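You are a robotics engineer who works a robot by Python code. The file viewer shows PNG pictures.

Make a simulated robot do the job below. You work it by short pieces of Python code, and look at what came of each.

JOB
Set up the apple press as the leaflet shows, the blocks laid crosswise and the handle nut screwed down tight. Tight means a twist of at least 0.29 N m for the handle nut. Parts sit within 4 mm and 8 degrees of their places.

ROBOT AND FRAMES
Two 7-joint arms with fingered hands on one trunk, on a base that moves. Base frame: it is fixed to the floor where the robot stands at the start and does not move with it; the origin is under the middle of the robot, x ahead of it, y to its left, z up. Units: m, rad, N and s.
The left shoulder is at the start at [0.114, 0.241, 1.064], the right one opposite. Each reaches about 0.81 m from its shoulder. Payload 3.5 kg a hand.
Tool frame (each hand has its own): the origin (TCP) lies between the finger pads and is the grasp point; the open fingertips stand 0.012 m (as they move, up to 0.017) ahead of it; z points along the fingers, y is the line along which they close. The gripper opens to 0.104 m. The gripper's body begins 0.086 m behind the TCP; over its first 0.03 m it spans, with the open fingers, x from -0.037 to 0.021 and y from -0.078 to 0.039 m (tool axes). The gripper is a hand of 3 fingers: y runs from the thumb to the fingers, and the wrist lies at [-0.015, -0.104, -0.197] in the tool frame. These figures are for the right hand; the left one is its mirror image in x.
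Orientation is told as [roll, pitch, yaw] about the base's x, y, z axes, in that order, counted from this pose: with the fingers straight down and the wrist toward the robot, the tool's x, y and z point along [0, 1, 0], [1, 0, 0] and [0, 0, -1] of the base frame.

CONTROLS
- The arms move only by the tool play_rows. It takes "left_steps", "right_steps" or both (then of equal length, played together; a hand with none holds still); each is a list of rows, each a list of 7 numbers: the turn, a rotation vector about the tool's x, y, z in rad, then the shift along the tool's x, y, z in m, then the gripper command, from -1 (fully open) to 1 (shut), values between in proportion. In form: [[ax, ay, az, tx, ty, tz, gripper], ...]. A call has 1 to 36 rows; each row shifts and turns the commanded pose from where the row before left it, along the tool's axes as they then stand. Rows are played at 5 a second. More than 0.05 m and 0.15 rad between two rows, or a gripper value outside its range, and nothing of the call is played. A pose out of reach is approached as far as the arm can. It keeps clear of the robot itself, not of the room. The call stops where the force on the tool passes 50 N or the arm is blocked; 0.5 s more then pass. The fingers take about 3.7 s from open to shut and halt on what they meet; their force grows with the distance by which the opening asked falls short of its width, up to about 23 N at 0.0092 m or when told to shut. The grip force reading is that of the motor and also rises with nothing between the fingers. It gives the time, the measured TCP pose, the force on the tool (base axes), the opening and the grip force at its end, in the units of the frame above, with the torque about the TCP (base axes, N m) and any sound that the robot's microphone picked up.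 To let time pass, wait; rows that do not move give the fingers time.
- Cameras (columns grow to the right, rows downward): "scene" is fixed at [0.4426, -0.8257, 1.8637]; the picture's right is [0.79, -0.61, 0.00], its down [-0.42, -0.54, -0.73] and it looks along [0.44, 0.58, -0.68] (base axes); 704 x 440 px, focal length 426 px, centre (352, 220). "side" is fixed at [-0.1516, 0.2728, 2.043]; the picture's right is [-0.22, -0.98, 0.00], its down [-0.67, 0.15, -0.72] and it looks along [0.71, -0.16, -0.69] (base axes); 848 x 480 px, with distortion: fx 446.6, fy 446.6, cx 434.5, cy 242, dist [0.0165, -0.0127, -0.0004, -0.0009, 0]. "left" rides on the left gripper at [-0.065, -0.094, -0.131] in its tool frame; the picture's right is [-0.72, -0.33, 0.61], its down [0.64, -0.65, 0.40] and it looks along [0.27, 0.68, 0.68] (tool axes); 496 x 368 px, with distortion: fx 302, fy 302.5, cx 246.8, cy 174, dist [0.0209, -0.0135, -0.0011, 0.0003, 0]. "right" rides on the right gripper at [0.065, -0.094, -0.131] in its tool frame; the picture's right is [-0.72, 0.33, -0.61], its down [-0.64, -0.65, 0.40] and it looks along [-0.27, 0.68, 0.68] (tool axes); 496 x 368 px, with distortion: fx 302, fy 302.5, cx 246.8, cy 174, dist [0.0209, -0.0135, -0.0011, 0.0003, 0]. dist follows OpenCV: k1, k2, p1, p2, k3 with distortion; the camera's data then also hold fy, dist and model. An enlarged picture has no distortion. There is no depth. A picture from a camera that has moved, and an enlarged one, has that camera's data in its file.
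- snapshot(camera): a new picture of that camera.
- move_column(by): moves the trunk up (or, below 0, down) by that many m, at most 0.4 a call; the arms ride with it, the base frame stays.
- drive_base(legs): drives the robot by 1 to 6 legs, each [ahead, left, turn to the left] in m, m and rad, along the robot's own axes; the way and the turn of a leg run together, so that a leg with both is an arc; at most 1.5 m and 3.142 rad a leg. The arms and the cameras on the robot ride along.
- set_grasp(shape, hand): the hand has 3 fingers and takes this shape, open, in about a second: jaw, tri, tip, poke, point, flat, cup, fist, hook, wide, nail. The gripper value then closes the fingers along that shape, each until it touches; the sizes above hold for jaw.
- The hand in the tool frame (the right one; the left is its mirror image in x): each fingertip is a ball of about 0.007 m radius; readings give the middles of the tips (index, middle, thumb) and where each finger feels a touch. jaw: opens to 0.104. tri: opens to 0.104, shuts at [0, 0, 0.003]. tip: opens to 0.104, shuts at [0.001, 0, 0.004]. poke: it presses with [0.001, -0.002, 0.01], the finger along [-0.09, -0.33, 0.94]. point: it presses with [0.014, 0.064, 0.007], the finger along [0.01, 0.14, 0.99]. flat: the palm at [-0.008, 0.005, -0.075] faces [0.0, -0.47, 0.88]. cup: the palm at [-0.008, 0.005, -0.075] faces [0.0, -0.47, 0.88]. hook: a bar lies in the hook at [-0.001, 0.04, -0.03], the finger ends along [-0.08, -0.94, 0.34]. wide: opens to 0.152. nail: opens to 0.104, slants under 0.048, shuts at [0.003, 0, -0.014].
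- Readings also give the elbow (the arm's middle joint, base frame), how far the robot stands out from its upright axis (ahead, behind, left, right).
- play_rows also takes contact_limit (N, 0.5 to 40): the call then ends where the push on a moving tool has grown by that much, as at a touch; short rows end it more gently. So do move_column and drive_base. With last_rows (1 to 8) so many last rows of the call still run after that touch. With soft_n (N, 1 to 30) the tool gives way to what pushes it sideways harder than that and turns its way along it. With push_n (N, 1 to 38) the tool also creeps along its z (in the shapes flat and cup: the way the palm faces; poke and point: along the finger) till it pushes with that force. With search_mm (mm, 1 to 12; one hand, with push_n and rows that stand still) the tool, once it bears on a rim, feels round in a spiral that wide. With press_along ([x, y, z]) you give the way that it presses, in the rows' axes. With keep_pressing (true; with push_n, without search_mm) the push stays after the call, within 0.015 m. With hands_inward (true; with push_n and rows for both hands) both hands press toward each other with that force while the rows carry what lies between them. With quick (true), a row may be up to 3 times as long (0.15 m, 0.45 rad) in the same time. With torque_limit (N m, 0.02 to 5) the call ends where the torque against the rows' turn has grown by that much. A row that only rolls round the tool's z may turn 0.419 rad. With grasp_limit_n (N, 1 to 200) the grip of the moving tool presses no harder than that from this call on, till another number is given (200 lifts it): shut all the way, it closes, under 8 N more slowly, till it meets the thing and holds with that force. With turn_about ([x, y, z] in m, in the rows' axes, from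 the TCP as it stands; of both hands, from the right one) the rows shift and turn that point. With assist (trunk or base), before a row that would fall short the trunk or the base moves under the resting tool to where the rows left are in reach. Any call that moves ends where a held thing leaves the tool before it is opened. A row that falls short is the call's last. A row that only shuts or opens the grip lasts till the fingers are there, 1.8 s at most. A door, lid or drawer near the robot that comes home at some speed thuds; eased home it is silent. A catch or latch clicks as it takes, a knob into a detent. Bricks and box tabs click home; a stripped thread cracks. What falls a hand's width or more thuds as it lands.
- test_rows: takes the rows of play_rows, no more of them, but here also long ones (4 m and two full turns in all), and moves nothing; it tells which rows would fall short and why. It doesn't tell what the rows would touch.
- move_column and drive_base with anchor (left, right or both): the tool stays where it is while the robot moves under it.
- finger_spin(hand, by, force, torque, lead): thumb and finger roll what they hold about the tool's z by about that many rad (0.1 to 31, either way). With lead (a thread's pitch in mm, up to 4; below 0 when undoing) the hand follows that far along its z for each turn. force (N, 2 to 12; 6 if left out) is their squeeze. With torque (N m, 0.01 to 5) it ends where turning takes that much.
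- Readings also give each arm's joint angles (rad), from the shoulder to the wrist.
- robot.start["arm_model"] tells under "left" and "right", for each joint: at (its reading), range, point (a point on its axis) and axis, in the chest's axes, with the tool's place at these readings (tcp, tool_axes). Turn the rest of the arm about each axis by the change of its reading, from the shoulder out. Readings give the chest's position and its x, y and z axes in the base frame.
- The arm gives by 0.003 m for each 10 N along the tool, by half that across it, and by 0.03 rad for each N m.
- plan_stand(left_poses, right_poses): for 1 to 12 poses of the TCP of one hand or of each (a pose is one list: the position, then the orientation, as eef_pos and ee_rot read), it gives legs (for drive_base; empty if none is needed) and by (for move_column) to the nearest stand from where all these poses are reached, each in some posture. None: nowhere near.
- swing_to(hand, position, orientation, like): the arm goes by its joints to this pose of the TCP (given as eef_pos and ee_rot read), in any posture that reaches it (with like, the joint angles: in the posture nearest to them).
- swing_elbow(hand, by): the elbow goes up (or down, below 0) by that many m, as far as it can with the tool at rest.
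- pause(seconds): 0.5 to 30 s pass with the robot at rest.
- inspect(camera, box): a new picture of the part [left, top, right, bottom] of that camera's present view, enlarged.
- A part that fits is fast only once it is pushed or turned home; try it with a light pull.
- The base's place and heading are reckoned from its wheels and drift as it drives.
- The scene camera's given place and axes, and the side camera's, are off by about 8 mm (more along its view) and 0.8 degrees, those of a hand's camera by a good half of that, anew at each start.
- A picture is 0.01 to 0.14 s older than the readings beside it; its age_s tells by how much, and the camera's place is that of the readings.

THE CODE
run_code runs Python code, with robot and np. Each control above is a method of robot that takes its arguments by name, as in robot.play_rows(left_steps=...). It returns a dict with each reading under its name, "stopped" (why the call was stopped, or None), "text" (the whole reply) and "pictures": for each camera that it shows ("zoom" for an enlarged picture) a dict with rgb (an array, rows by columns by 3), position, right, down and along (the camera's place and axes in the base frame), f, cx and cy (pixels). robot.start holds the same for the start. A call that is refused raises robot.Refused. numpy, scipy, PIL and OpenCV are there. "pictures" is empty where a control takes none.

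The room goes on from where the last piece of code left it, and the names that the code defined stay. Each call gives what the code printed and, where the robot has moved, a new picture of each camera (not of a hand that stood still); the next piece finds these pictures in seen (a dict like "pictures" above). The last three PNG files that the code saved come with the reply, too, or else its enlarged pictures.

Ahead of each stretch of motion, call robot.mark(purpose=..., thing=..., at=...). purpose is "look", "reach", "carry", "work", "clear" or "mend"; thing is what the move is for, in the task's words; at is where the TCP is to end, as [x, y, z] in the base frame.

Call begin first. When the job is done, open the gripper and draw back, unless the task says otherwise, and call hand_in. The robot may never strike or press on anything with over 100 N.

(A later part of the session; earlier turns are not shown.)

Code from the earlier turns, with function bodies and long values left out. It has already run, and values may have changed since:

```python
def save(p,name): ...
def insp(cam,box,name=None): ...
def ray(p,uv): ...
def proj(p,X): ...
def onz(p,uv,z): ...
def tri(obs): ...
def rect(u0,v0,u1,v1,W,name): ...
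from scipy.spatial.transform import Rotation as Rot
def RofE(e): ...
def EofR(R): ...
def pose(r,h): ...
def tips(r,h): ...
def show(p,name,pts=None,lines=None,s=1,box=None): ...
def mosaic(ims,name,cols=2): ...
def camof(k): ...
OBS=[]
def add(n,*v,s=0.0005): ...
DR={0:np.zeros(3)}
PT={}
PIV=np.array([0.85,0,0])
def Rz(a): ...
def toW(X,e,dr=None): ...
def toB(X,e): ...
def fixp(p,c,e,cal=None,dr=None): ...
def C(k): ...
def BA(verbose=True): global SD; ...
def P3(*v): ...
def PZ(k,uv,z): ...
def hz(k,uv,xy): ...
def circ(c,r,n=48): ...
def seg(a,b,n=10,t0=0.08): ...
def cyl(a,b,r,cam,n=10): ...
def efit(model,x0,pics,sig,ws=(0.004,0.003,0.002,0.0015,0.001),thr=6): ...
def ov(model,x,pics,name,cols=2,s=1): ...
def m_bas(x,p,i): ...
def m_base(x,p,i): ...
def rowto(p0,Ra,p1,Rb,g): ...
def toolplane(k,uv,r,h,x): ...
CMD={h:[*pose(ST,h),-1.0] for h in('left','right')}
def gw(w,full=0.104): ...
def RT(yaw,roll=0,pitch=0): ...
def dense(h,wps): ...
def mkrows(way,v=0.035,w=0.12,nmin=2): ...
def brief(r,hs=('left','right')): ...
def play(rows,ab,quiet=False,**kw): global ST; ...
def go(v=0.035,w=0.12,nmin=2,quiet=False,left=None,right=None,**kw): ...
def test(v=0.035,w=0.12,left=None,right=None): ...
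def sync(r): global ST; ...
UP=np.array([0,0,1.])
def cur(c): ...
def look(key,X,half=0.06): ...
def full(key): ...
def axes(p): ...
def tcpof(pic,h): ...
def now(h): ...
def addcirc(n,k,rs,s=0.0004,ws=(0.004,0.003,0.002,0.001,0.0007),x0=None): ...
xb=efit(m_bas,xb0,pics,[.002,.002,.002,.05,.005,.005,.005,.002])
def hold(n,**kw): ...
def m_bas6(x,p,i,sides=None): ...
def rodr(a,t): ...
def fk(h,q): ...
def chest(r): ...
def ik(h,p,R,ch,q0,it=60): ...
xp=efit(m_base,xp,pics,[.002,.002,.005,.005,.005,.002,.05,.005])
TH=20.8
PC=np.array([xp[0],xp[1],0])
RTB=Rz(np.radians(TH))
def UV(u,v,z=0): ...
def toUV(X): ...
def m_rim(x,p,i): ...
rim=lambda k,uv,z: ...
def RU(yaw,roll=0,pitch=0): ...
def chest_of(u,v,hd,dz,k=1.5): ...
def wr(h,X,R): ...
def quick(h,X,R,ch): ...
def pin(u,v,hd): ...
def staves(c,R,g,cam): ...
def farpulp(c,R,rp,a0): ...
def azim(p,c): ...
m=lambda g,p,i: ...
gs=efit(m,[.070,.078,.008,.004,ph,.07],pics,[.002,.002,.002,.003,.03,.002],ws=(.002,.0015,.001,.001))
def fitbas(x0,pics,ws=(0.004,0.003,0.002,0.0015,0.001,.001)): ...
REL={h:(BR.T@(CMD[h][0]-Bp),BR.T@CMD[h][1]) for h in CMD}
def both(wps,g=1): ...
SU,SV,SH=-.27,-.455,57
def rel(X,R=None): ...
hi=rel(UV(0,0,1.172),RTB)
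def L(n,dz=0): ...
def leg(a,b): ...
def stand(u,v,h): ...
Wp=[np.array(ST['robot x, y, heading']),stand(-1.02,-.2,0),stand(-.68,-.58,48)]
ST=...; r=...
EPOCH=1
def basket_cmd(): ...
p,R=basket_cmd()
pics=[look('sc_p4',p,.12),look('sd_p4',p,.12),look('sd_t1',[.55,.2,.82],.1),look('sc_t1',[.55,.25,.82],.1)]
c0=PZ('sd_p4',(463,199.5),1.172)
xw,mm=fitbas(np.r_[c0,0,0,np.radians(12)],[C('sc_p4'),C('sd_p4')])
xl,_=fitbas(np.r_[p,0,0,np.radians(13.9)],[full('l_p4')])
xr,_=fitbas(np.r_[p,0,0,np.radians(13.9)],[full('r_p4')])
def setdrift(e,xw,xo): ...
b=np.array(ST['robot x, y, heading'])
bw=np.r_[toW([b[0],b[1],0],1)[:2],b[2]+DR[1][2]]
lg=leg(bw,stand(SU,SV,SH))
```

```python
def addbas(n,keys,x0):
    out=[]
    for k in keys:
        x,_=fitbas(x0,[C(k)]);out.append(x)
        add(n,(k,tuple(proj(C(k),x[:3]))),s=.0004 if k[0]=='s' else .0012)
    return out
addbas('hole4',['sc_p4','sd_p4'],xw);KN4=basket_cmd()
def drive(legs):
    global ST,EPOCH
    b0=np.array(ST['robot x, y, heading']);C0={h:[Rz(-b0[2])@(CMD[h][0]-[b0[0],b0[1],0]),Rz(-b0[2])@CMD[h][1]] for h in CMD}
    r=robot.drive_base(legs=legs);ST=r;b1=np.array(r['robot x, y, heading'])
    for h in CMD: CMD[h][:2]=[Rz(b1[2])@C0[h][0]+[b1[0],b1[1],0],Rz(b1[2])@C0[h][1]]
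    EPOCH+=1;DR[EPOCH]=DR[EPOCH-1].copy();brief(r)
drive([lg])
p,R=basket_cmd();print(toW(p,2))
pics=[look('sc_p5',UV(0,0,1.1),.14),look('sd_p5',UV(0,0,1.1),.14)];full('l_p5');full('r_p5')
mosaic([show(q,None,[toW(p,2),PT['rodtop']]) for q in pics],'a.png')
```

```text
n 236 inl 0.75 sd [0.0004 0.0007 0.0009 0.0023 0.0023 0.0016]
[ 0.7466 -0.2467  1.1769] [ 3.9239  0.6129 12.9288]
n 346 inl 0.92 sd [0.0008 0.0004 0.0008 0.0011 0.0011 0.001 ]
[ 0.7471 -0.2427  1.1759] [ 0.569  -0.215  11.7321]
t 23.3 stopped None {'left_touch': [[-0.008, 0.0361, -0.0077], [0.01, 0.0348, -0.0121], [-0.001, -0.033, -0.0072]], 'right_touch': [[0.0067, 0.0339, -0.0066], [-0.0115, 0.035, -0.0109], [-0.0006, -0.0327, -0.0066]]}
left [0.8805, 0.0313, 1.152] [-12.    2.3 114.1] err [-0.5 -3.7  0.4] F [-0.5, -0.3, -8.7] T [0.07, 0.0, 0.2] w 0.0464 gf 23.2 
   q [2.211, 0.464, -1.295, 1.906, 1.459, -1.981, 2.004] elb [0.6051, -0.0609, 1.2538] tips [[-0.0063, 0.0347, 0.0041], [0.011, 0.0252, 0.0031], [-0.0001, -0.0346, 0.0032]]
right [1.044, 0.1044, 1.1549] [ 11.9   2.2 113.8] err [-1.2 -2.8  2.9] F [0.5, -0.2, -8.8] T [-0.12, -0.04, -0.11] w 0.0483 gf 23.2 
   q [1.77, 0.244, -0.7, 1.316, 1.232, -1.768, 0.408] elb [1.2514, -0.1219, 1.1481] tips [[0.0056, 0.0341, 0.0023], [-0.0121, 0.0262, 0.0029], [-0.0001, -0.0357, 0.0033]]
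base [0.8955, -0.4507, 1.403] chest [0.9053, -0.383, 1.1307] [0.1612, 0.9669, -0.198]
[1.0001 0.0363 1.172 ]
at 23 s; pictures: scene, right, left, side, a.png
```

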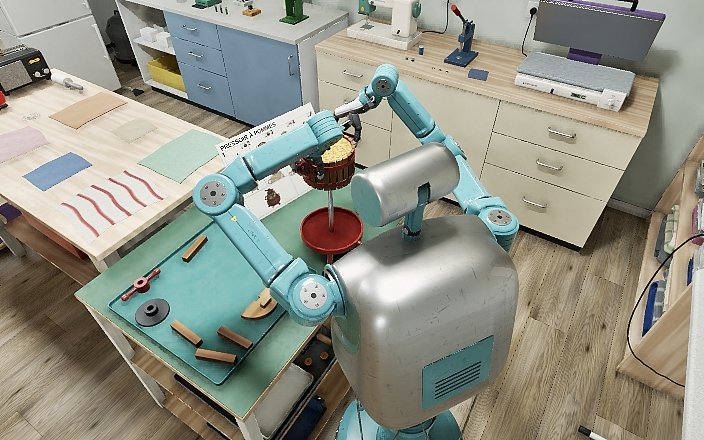

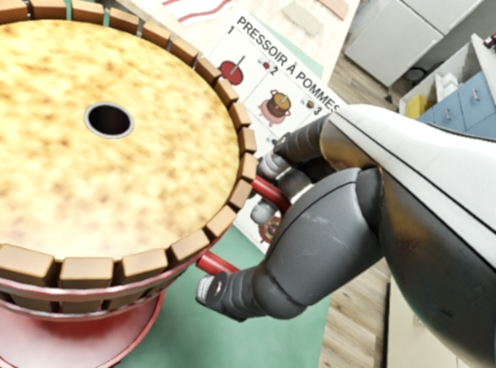

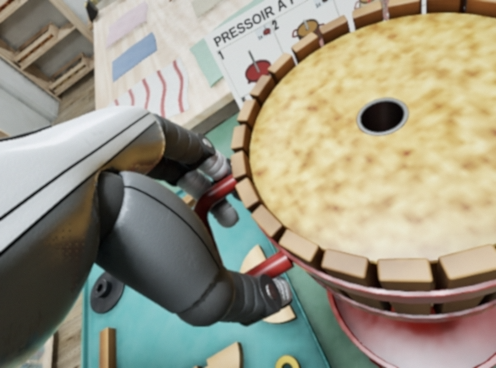

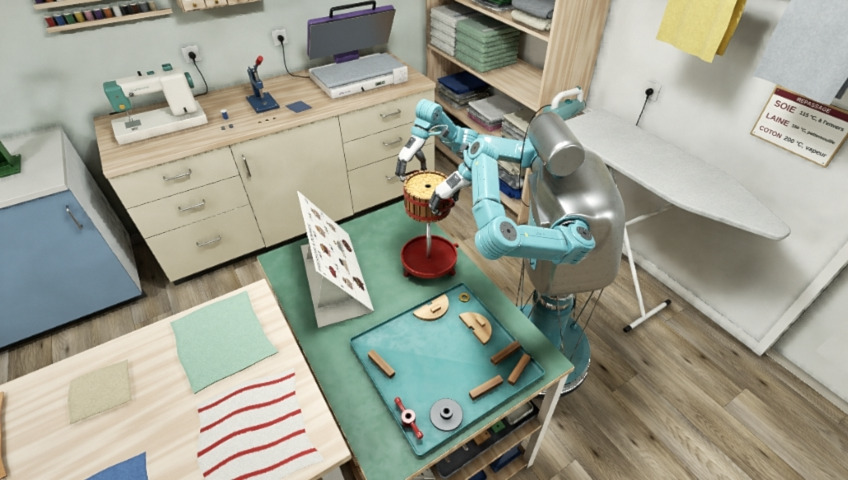

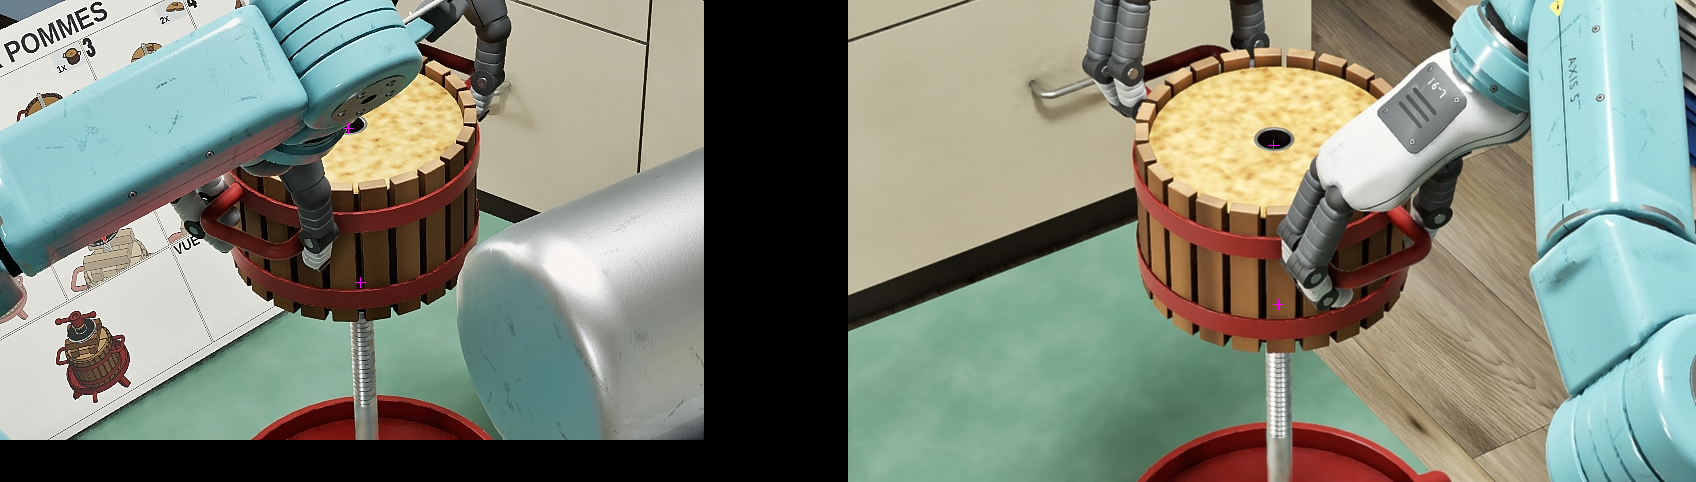

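```python
OBS[:]=[o for o in OBS if o[0]!='hole4']
def arc(c,R,r,z,a0,w,n=40):
    a=a0+np.linspace(-w,w,n);return c+np.c_[r*np.cos(a),r*np.sin(a),z+0*a]@R.T
def hoops(c,R,g,a): return [arc(c,R,g[0],z,a+np.pi,1.45) for z in g[1:]]
pics=[C('sc_bas'),C('sd_bas')]
m=lambda g,p,i: hoops(xb[:3],np.eye(3),g,azim(p,xb[:3]))
gh=efit(m,[.080,-.009,-.021,-.069,-.081],pics,[.002,.004,.004,.004,.004]);print(gh)
ims=[show(p,None,lines=m(gh,p,0)) for p in pics]
def fitbas(x0,pics,ws=(0.004,0.003,0.002,0.0015,0.001,.001)):
    az=[azim(p,x0[:3]) for p in pics]
    def mm(x,p,i):
        T_=Rot.from_rotvec([x[3],x[4],0]).as_matrix()
        o=m_bas6(x,p,i)+staves(x[:3],T_@Rz(x[5]),gs,None)+farpulp(x[:3],T_,gs[5],az[i])
        return o+hoops(x[:3],T_,gh,az[i]) if p['position'][2]>1.7 else o
    x=efit(mm,x0,pics,[.005,.005,.005,.05,.05,.05],ws);print(x[:3],np.degrees(x[3:]));return x,mm
c0=P3(('sc_p5',(350,124)),('sd_p5',(426,138.5)));print(c0)
pics=[C('sc_p5'),C('sd_p5')]
xw,mm=fitbas(np.r_[c0[0],0,0,np.radians(TH)],pics,ws=(.002,.0015,.001,.001))
ims+=[show(p,None,lines=mm(xw,p,i)+cyl(UV(0,0,.87),UV(0,0,1.03),.008,p['position'])) for i,p in enumerate(pics)];mosaic(ims,'a.png')
bot=xw[:3]+Rot.from_rotvec([xw[3],xw[4],0]).apply([0,0,-.092]);print('top',toUV(xw[:3]),'bot',toUV(bot))
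print('rod',efit(lambda x,p,i:cyl([*x,.88],[*x,1.01],.0079,p['position'],40),PC[:2],pics,[.003,.003],(.002,.001)),PC)
p,R=basket_cmd()
xl,_=fitbas(np.r_[toW(p,2)+[0,0,.003],0,0,np.radians(TH)],[C('l_p5')]);xr,_=fitbas(np.r_[toW(p,2)+[0,0,.003],0,0,np.radians(TH)],[C('r_p5')])
mosaic([show(C(k),None,[PT[n] for n in['plate','washer','hA1','hB1','b3a']],m_base(xp,C(k),0)[:2],s=2) for k in['l_p5','r_p5']],'b.png')
```

```text
n 272 inl 0.8 sd [0.0001 0.0002 0.0002 0.0002 0.0002]
[ 0.08   -0.007  -0.0217 -0.0655 -0.0799]
(array([1.0015, 0.0353, 1.1752]), [2.6846182886861542e-05, 2.6846182886574324e-05])
n 882 inl 0.82 sd [0.0001 0.     0.     0.0007 0.0005 0.0007]
[1.0005 0.0357 1.1759] [ 0.5546  0.0726 20.8228]
top [-0.0012  0.0015  1.1759] bot [-0.001   0.0024  1.0839]
n 125 inl 0.97 sd [0.0001 0.0001]
rod [1.0021 0.0346] [1.0022 0.0347 0.    ]
n 245 inl 0.96 sd [0.0001 0.0001 0.0001 0.0018 0.0016 0.0009]
[0.9987 0.0333 1.1757] [ 0.2187 -0.0351 21.4588]
n 246 inl 0.95 sd [0.0001 0.0001 0.0002 0.0021 0.0015 0.0009]
[1.0004 0.032  1.1759] [ 0.5241  0.1529 21.3723]
at 23 s; pictures: a.png, b.png
```

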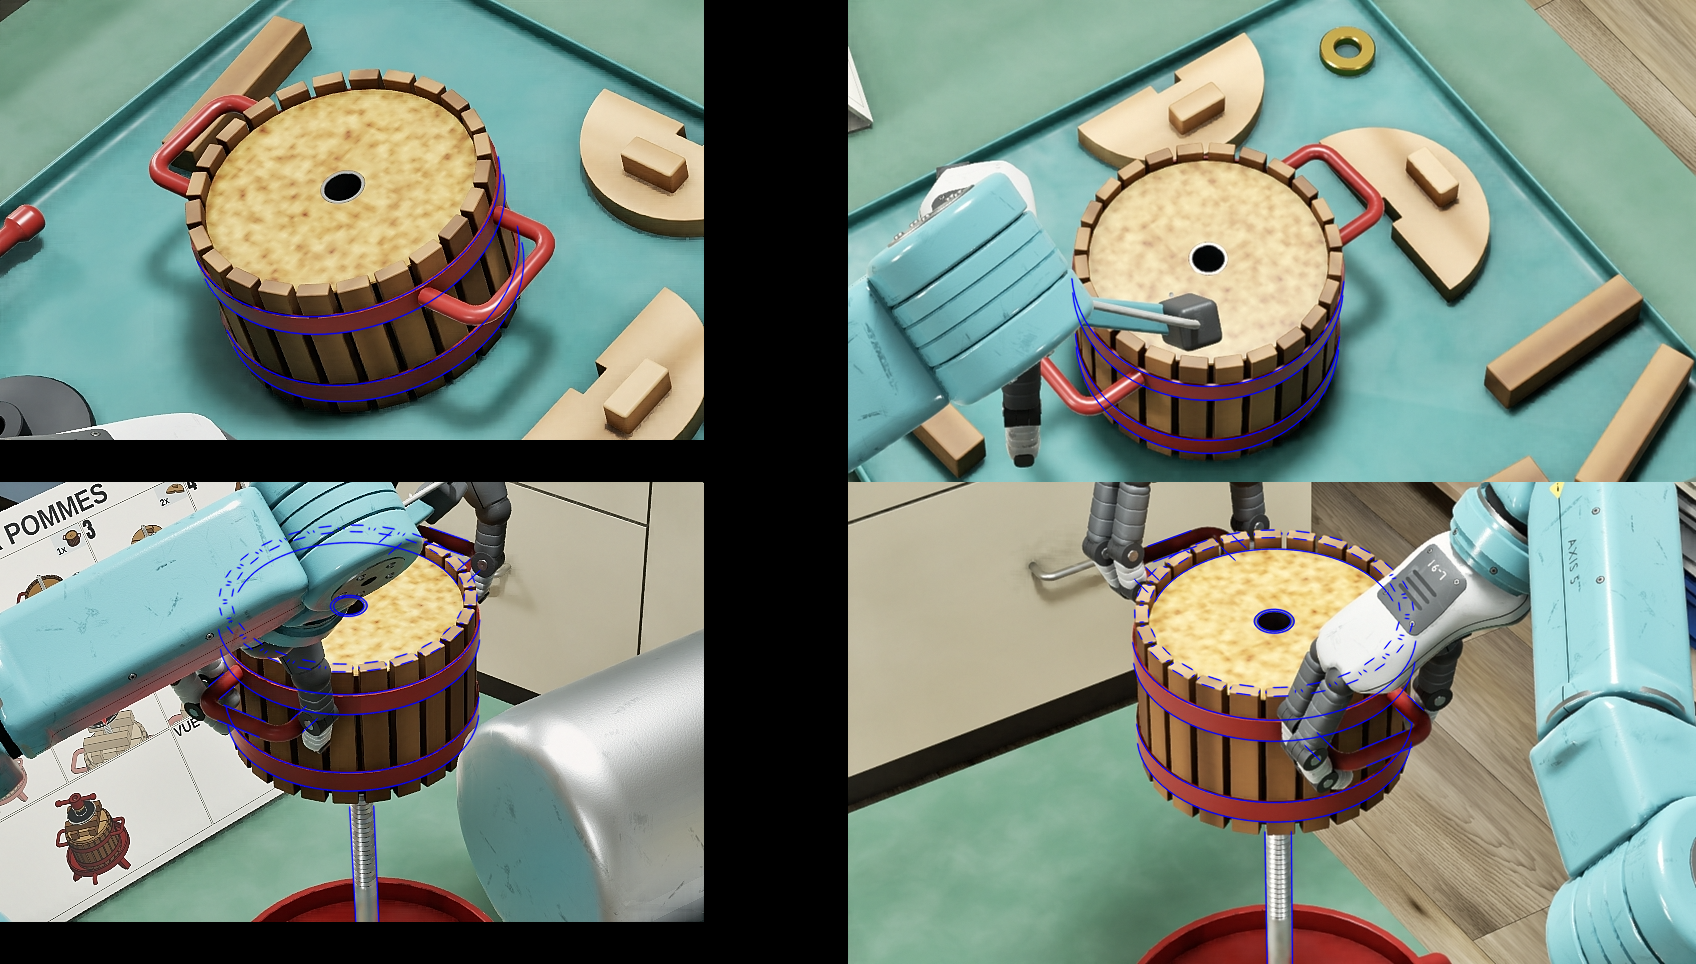

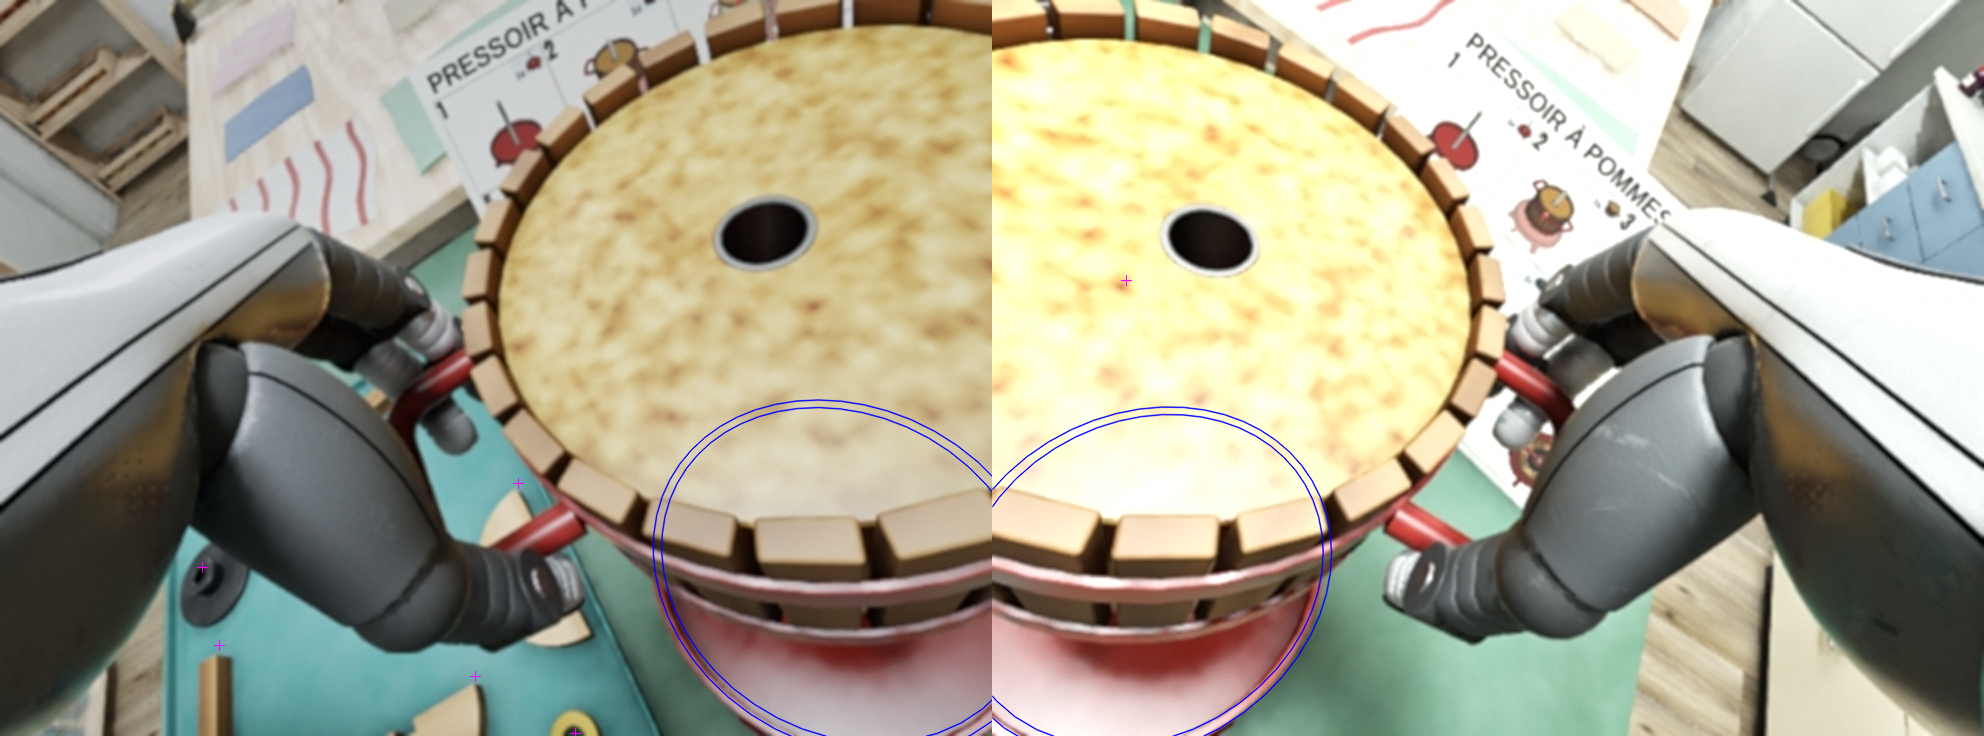

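```python
xo=(xl+xr)/2;xo[:3]=toB(xo[:3],2);xo[5]-=DR[2][2];setdrift(2,xw,xo)
add('hole5',('sc_p5',tuple(proj(C('sc_p5'),xw[:3]))),('sd_p5',tuple(proj(C('sd_p5'),xw[:3]))));addbas('hole5',['l_p5','r_p5'],xw)
def dB(du,dv,dz=0): return Rz(-DR[EPOCH][2])@RTB@np.array([du,dv,dz])
p,R=basket_cmd();R1=Rot.from_rotvec(np.radians([-.45,-.05,0])).as_matrix()@R;p1=p+dB(.001,-.0015)
robot.mark(purpose='carry',thing='basket',at=[float(x) for x in both([(p1-UP*.241,R1)])['left'][0][0]])
r=go(v=.01,**both([(p1-UP*.018,R1),(p1-UP*.06,R1)]),contact_limit=5)
```

```text
drift [ 0.0357 -0.0294 -0.0513] dz 8.191043399352615e-05
n 245 inl 0.96 sd [0.0001 0.0001 0.0001 0.0018 0.0016 0.0009]
[0.9996 0.0363 1.1757] [ 0.2143 -0.0349 20.8644]
n 244 inl 0.96 sd [0.0001 0.0001 0.0002 0.0022 0.0015 0.0009]
[1.0014 0.0351 1.1759] [ 0.5184  0.1909 20.7861]
t 26.3 stopped None {'left_touch': [[-0.0086, 0.0365, -0.0075], [0.0098, 0.035, -0.0121], [-0.0008, -0.0331, -0.0069]], 'right_touch': [[0.0063, 0.0344, -0.0054], [-0.0102, 0.0344, -0.0108], [-0.0003, -0.0328, -0.0062]], "left joints allow a turn about the tool's z of": [4.538, -1.745], "right joints allow a turn about the tool's z of": [1.92, -1.222]}
left [0.8818, 0.0298, 1.0925] [-11.8   2.9 113.9] err [-0.7 -4.1  0.6] F [-2.7, 0.4, -7.8] T [0.08, -0.01, 0.23] w 0.0464 gf 23.4 
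   q [2.269, 0.513, -1.534, 2.035, 1.477, -1.77, 2.121] elb [0.5903, -0.0663, 1.2585] tips [[-0.0069, 0.0337, 0.004], [0.011, 0.0252, 0.0031], [-0.0009, -0.0338, 0.0028]]
right [1.0456, 0.1032, 1.0951] [ 12.    2.6 113.9] err [-1.1 -2.9  3.3] F [0.9, -0.3, -8.5] T [-0.12, -0.01, -0.04] w 0.0484 gf 22.9 
   q [1.618, 0.298, -0.721, 1.457, 1.196, -1.707, 0.431] elb [1.2648, -0.1279, 1.105] tips [[0.0056, 0.0347, 0.0033], [-0.0111, 0.0247, 0.0032], [-0.0001, -0.0357, 0.0033]]
base [0.8958, -0.4504, 1.403] chest [0.9056, -0.3831, 1.1309] [0.1611, 0.967, -0.1976]
at 26 s; pictures: scene, right, left, side
```

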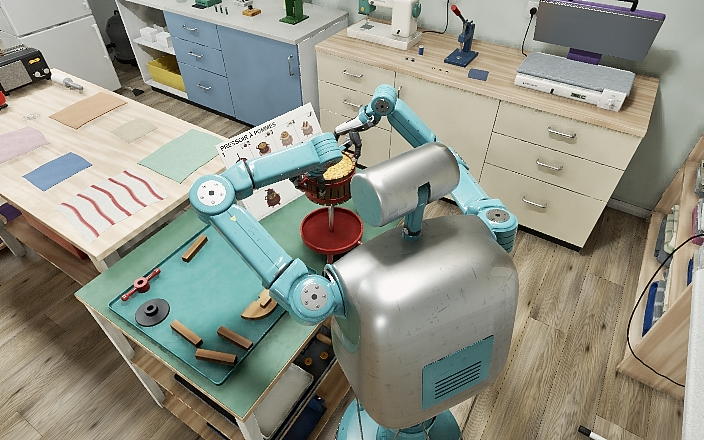

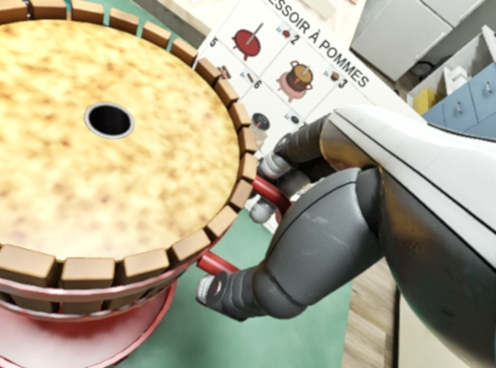

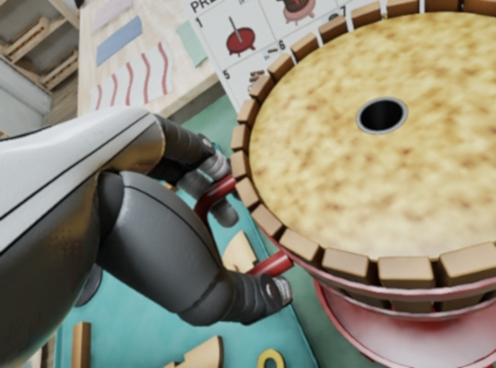

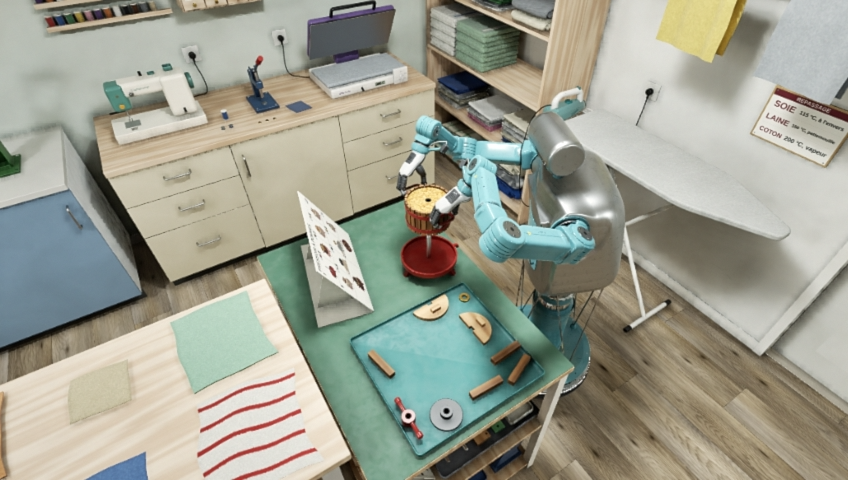

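```python
r=go(v=.012,**both([(p1-UP*.246,R1)]),contact_limit=6)
pics=[look('sc_p6',UV(0,0,.92),.13),look('sd_p6',UV(0,0,.92),.13)];full('l_p6');full('r_p6')
xw,mm=fitbas(np.r_[UV(0,0,r['left_eef_pos'][2]+.0235),0,0,np.radians(TH)],pics,ws=(.003,.002,.0015,.001,.001));print(toUV(xw[:3]))
mosaic([show(p,None,lines=mm(xw,p,i)+m_base(xp,p,i)[:2]) for i,p in enumerate(pics)],'a.png')
```

```text
t 34.5 stopped stopped in row 18 (left hand): the force on the tool changed by as much as was asked; the commanded pose now lies on the row's line, as far along as the tool got {'left_touch': [[-0.0066, 0.0358, -0.0094], [0.0093, 0.0353, -0.0128], [-0.0004, -0.032, -0.0072]], 'right_touch': [[0.0068, 0.0351, -0.0075], [-0.0112, 0.0341, -0.0108], [0.0011, -0.0329, -0.0067]], "left joints allow a turn about the tool's z of": [1.571, -0.873], "right joints allow a turn about the tool's z of": [2.269, -1.396], 'stopped in row 18 (left hand)': "the force on the tool changed by as much as was asked; the commanded pose now lies on the row's line, as far along as the tool got"}
left [0.8813, 0.0291, 0.9097] [-12.   3. 114.] err [-1.2 -4.8  3.8] F [-1.2, -0.2, -8.3] T [-0.02, -0.01, 0.14] w 0.0462 gf 22.9 
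   q [1.948, 0.497, -1.827, 2.201, 1.031, -1.611, 2.396] elb [0.6005, -0.0352, 1.1667] tips [[-0.0057, 0.0325, 0.0024], [0.011, 0.0252, 0.0031], [0.0, -0.0338, 0.0014]]
right [1.0461, 0.1024, 0.9133] [ 12.    2.6 113.9] err [-0.6 -3.7  7.5] F [1.5, -0.5, -5.3] T [-0.1, -0.04, -0.05] w 0.0479 gf 22.9 
   q [1.215, 0.398, -0.812, 1.623, 1.011, -1.421, 0.379] elb [1.2829, -0.1702, 0.9924] tips [[0.0054, 0.0338, 0.0037], [-0.0119, 0.0249, 0.0034], [0.0009, -0.0351, 0.0033]]
base [0.8958, -0.4504, 1.403] chest [0.9055, -0.3832, 1.1308] [0.1611, 0.967, -0.1975]
n 819 inl 0.82 sd [0.0001 0.     0.0001 0.0008 0.0006 0.0007]
[1.0016 0.0345 0.9346] [ 0.2753  0.1349 20.7376]
[-0.0007  0.      0.9346]
at 34 s; pictures: scene, right, left, side, a.png
```

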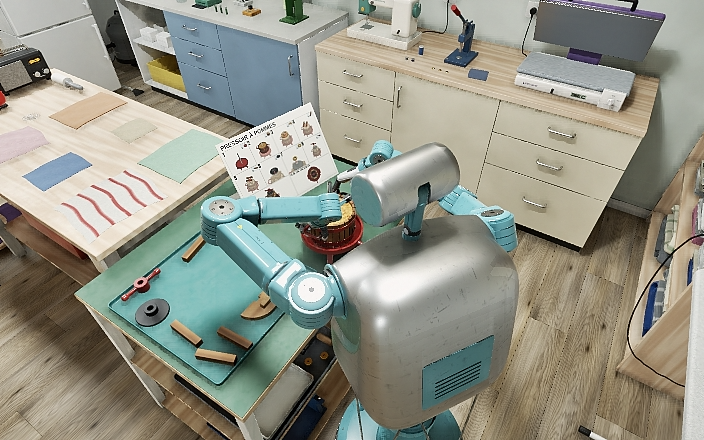

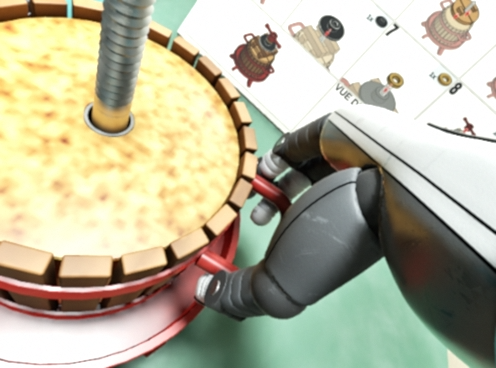

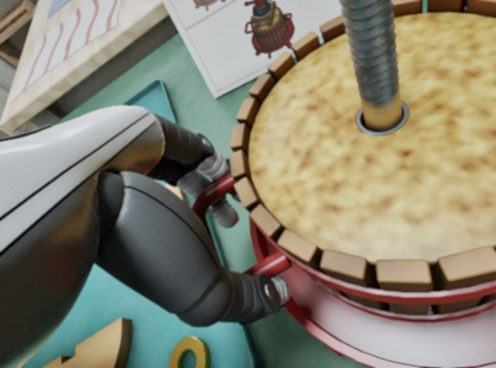

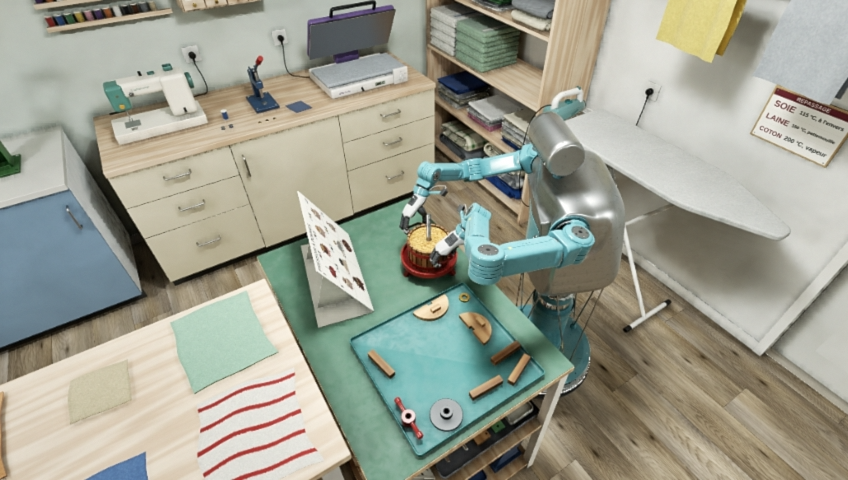

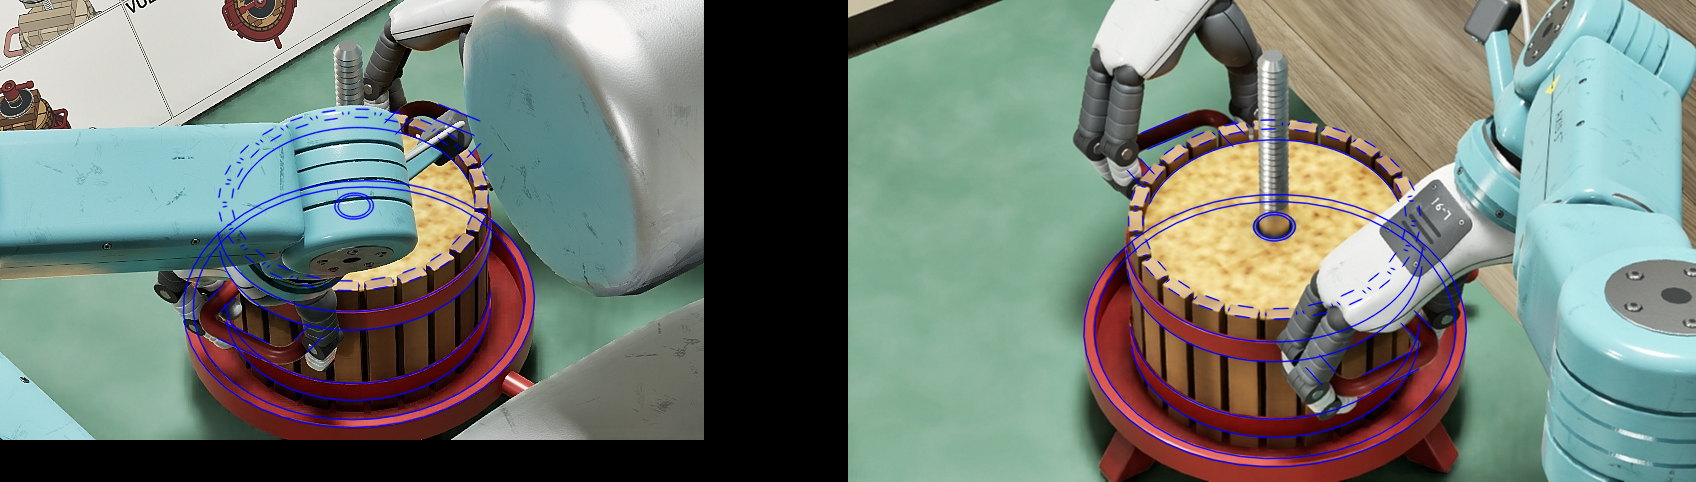

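```python
add('hole6',('sd_p6',tuple(proj(C('sd_p6'),xw[:3]))),('sc_p6',tuple(proj(C('sc_p6'),xw[:3]))));addbas('hole6',['l_p6','r_p6'],xw)
def W(u,v,z,yaw,roll=0,g=-1,pitch=0): return (toB(UV(u,v,z),EPOCH),Rz(-DR[EPOCH][2])@RU(yaw,roll,pitch),g)
def off(h,du=0,dv=0,dz=0,g=None): return (CMD[h][0]+dB(du,dv,dz),CMD[h][1],CMD[h][2] if g is None else g)
def mark(p,t,w): robot.mark(purpose=p,thing=t,at=[float(x) for x in w[0]])
mark('clear','basket',off('left',-.03,0,.06))
r=go(nmin=3,left=[off('left',0,0,-.002,gw(.062))],right=[off('right',0,0,-.002,gw(.062))],quiet=True)
r=hold(1,left=gw(.094),right=gw(.094))
def m_half(x,p,i,g=None,knob=True):
    "x: centre of the top face's circle (3), tilt (2), heading of the knob"
    Rr,fl,nw,nd,kr,kl,kw,kh=GH if g is None else g
    R=Rot.from_rotvec([x[3],x[4],0]).as_matrix()@Rz(x[5]);c=np.array(x[:3]);f=lambda a,b,z=0:c+R@np.array([a,b,z])
    o=[arc(c,R,Rr,0,0,1.5,40),seg(f(fl,nw),f(fl,Rr),12),seg(f(fl,-nw),f(fl,-Rr),12),seg(f(nd,-nw),f(nd,nw),4,.2),seg(f(fl,nw),f(nd,nw),2,.3),seg(f(fl,-nw),f(nd,-nw),2,.3)]
    k=[f(kr+a*kw,b*kl,kh) for a,b in[(-1,-1),(1,-1),(1,1),(-1,1)]]
    return o+[seg(k[j],k[(j+1)%4],[4,8][j%2],.18) for j in range(4)]
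pics=[C(k) for k in['sc_half','sd_bas','r1']]
cB=(PT['hB1']+PT['hB2'])/2;cA=(PT['hA1']+PT['hA2'])/2
m=lambda y,p,i:m_half([*y[:3],0,0,y[3]],p,i,y[4:])
y=efit(m,[*cB,np.radians(-68.7),.068,.0005,.0095,.0095,.039,.018,.008,.016],pics,[.002,.002,.001,.03]+[.002]*8,(.002,.0015,.001,.001));print(y);GH=y[4:];xB=np.r_[y[:3],0,0,y[3]]
m=lambda y,p,i:m_half([*y[:3],0,0,y[3]],p,i)
y=efit(m,[*cA,np.radians(203.7)],pics[:2],[.002,.002,.001,.03],(.002,.0015,.001));xA=np.r_[y[:3],0,0,y[3]];print(xA)
mosaic([show(p,None,lines=m_half(xA,p,0)+m_half(xB,p,0)) for p in pics],'a.png')
```

```text
n 239 inl 0.91 sd [0.0001 0.0001 0.0002 0.002  0.0017 0.001 ]
[0.9994 0.0342 0.9359] [-0.256   0.1783 20.5913]
n 251 inl 0.86 sd [0.0001 0.0001 0.0002 0.0021 0.0016 0.001 ]
[1.0025 0.0334 0.9352] [ 0.263   0.2871 20.6295]
t 37.9 stopped None {'left_mean force': [-0.21, 0.05, 0.03], 'right_mean force': [0.03, -0.21, -0.05], "left joints allow a turn about the tool's z of": [1.571, -0.873], "right joints allow a turn about the tool's z of": [2.269, -1.396]}
left [0.88, 0.0289, 0.9091] [-12.1   2.9 113.8] err [-1.3 -0.2  1.4] F [0.0, 0.2, -0.2] T [-0.02, 0.0, -0.01] w 0.0926 gf 0.1 
   q [1.943, 0.499, -1.829, 2.203, 1.023, -1.609, 2.395] elb [0.6018, -0.0354, 1.1662] tips [[-0.0059, 0.0543, 0.0033], [0.0105, 0.054, 0.0037], [-0.0001, -0.0556, 0.003]]
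right [1.0449, 0.1031, 0.9093] [ 12.    2.6 113.9] err [-1.2  0.7 -2. ] F [0.4, 0.6, 0.8] T [-0.01, -0.01, -0.02] w 0.0941 gf 0.1 
   q [1.211, 0.394, -0.815, 1.613, 1.007, -1.414, 0.372] elb [1.282, -0.1712, 0.9904] tips [[0.0063, 0.0544, 0.0036], [-0.0105, 0.0531, 0.0035], [0.0001, -0.0549, 0.0024]]
base [0.8958, -0.4504, 1.403] chest [0.906, -0.3846, 1.1309] [0.1611, 0.9672, -0.1965]
n 286 inl 0.98 sd [0.0001 0.0002 0.0001 0.0013 0.0001 0.0002 0.0002 0.0002 0.0002 0.0001 0.0001 0.0002]
[ 0.6698 -0.0371  0.8174 -1.1986  0.0683  0.0011  0.0097  0.0096  0.0399  0.0177  0.0076  0.016 ]
n 185 inl 0.94 sd [0.0001 0.0001 0.0001 0.0022]
[0.8071 0.0763 0.8173 0.     0.     3.5509]
at 38 s; pictures: scene, right, left, side, a.png
```

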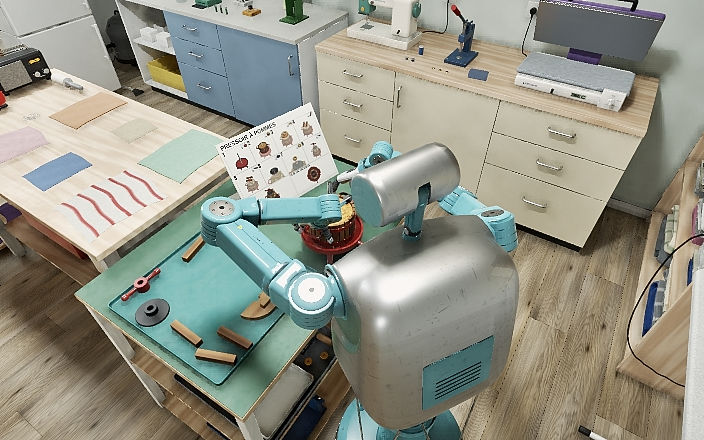

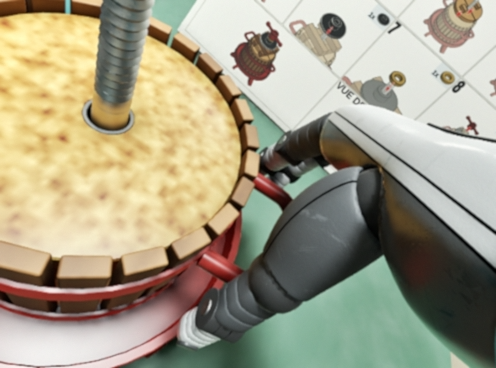

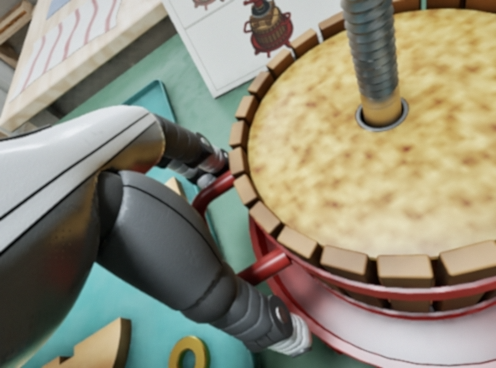

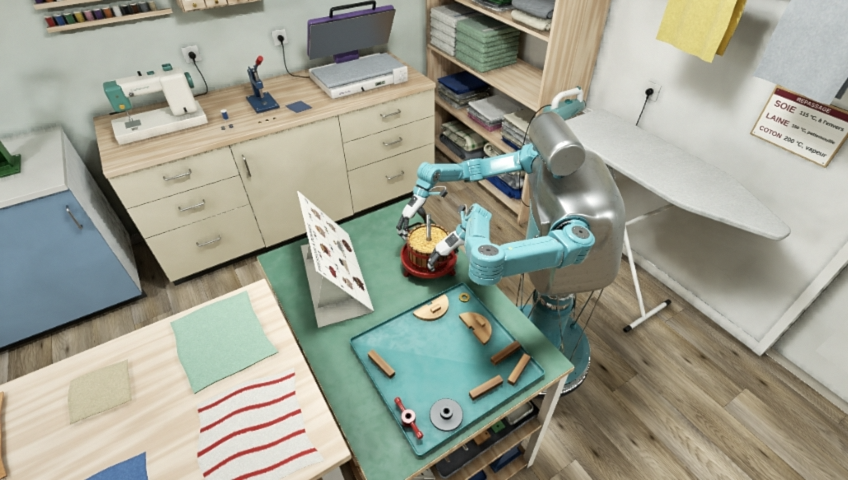

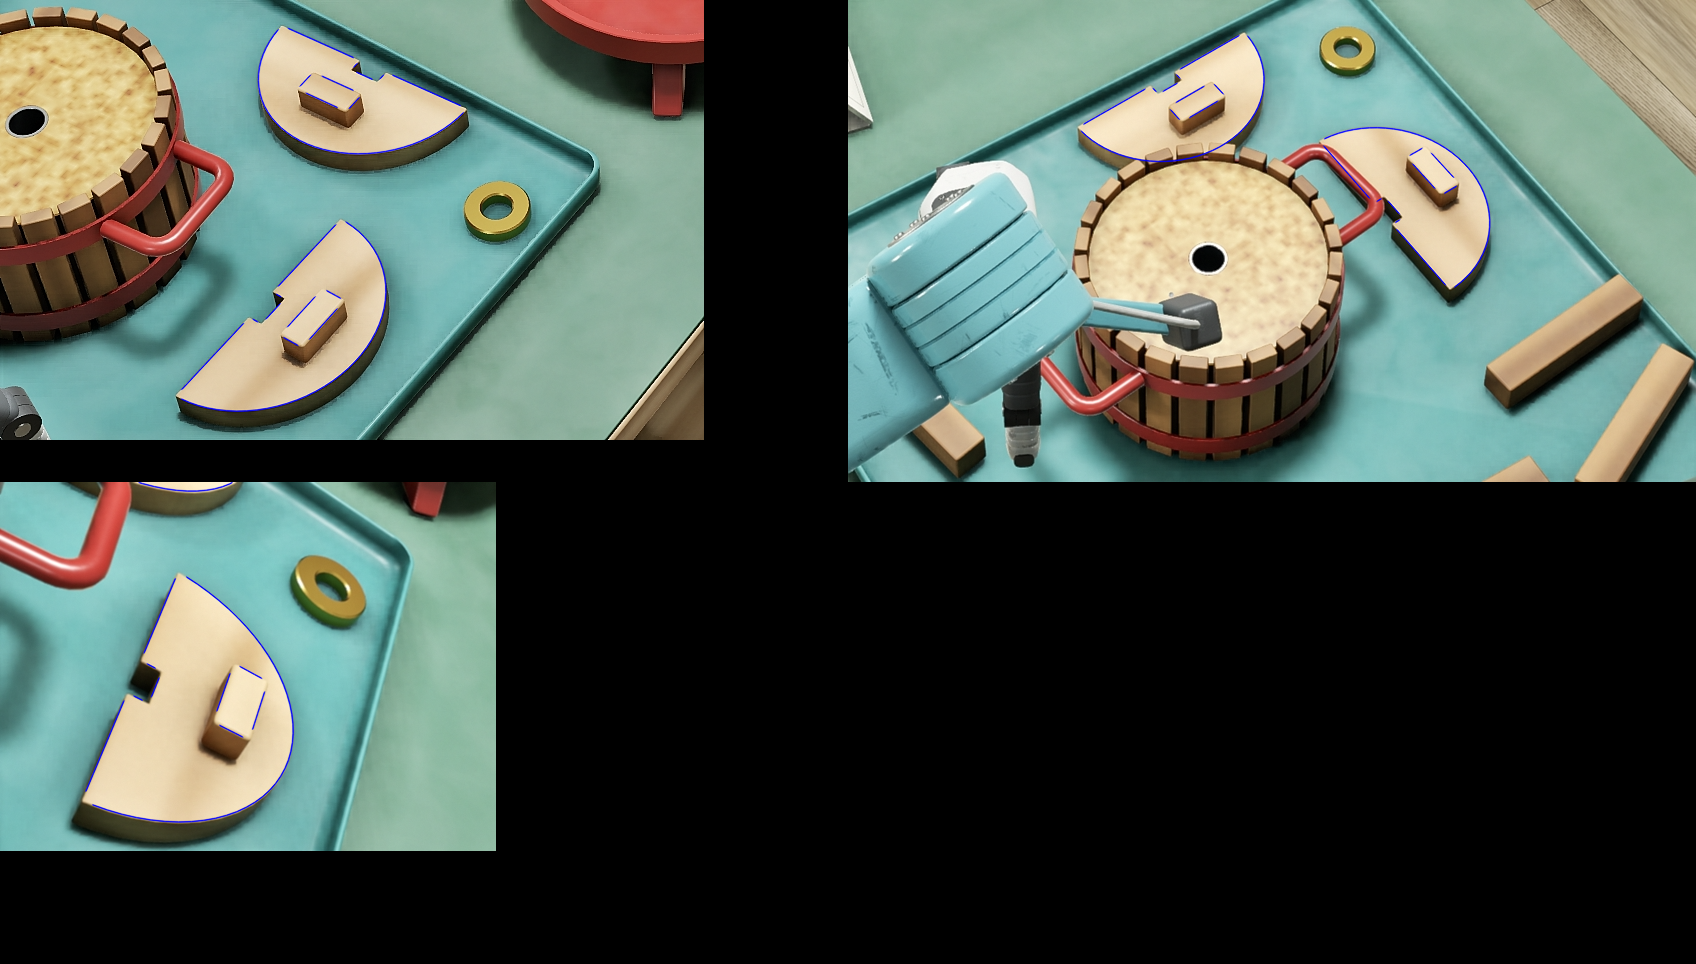

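```python
def shape(h,s):
    global ST
    ST=robot.set_grasp(shape=s,hand=h);CMD[h][2]=-1.;print(s,ST[h+'_fingertips'],ST[h+'_grip_width'])
CMD['left'][0]=CMD['left'][0]+[-.0007,0,.0007];CMD['right'][0]=CMD['right'][0]+[-.0006,.0003,-.001]
shape('left','tri')
def knob(x): return toUV(x[:3]+Rz(x[5])@[GH[4],0,0])
kA=knob(xA);yA=np.degrees(xA[5])-TH-90;print(kA,yA)
wl=[off('left',-.012,0,.035),W(-.14,.035,.955,91,-11,gw(.085)),W(kA[0]+.008,kA[1]-.006,.915,yA,-10,gw(.065)),W(kA[0],kA[1],.865,yA,-10,gw(.058))]
wrr=[off('right',.012,0,.035),W(.13,0,.975,102,12,gw(.094)),W(.16,0,1.0,118,12,gw(.094)),W(.17,0,1.01,124,12,gw(.094))]
if test(left=wl,right=wrr):
    mark('reach','half board',W(kA[0],kA[1],.831,yA));r=go(left=wl,right=wrr)
    pics=[full('l_p7'),full('r_p7')]
    mosaic([show(p,None,[PT[n] for n in['washer','rodtop','lf_bl','lf_br','plate','nut']],m_half(xA,p,0)+m_half(xB,p,0)+m_base(xp,p,0)[:2]+staves(xw[:3],Rz(xw[5]),gs,None),s=2) for p in pics],'a.png')
```

```text
tri [[-0.0077, 0.0573, 0.0031], [0.0096, 0.059, 0.0032], [0.0001, -0.06, 0.0009]] 0.0981
[-0.2075  0.1064  0.8173] 92.65348427960939
10 rows: every row is in reach
left fingertips at the last pose, as now bent (base frame): [[0.713, 0.139, 0.865], [0.697, 0.133, 0.861], [0.758, 0.03, 0.865]]
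right fingertips at the last pose, as now bent (base frame): [[1.07, 0.162, 1.006], [1.079, 0.176, 1.003], [1.165, 0.109, 1.006]]
t 41.2 stopped None {"left joints allow a turn about the tool's z of": [1.222, -1.222], "right joints allow a turn about the tool's z of": [2.443, -0.349]}
left [0.731, 0.0844, 0.8658] [-10.   -0.1 116.3] err [0.7 0.6 0.8] F [-0.1, 1.1, -0.4] T [0.01, 0.0, 0.01] w 0.0576 gf 0.0 
   q [1.871, 0.974, -1.96, 2.227, 0.756, -1.41, 2.096] elb [0.4747, -0.0999, 1.1377] tips [[-0.0091, 0.0367, 0.0041], [0.0085, 0.0354, 0.0042], [0.0001, -0.0359, 0.0034]]
right [1.1191, 0.1397, 1.0095] [ 11.7  -0.3 147.8] err [ 0.4  1.3 -0.5] F [-0.2, 0.1, 0.2] T [0.01, 0.03, 0.0] w 0.0942 gf 0.1 
   q [1.569, 0.291, -0.695, 0.906, 1.442, -1.658, -0.588] elb [1.2627, -0.1262, 1.0902] tips [[0.0063, 0.0544, 0.0036], [-0.0105, 0.0531, 0.0035], [0.0001, -0.0549, 0.0024]]
base [0.8958, -0.4504, 1.403] chest [0.9064, -0.3862, 1.1318] [0.1612, 0.9675, -0.1947]
at 41 s; pictures: scene, right, left, side, a.png
```

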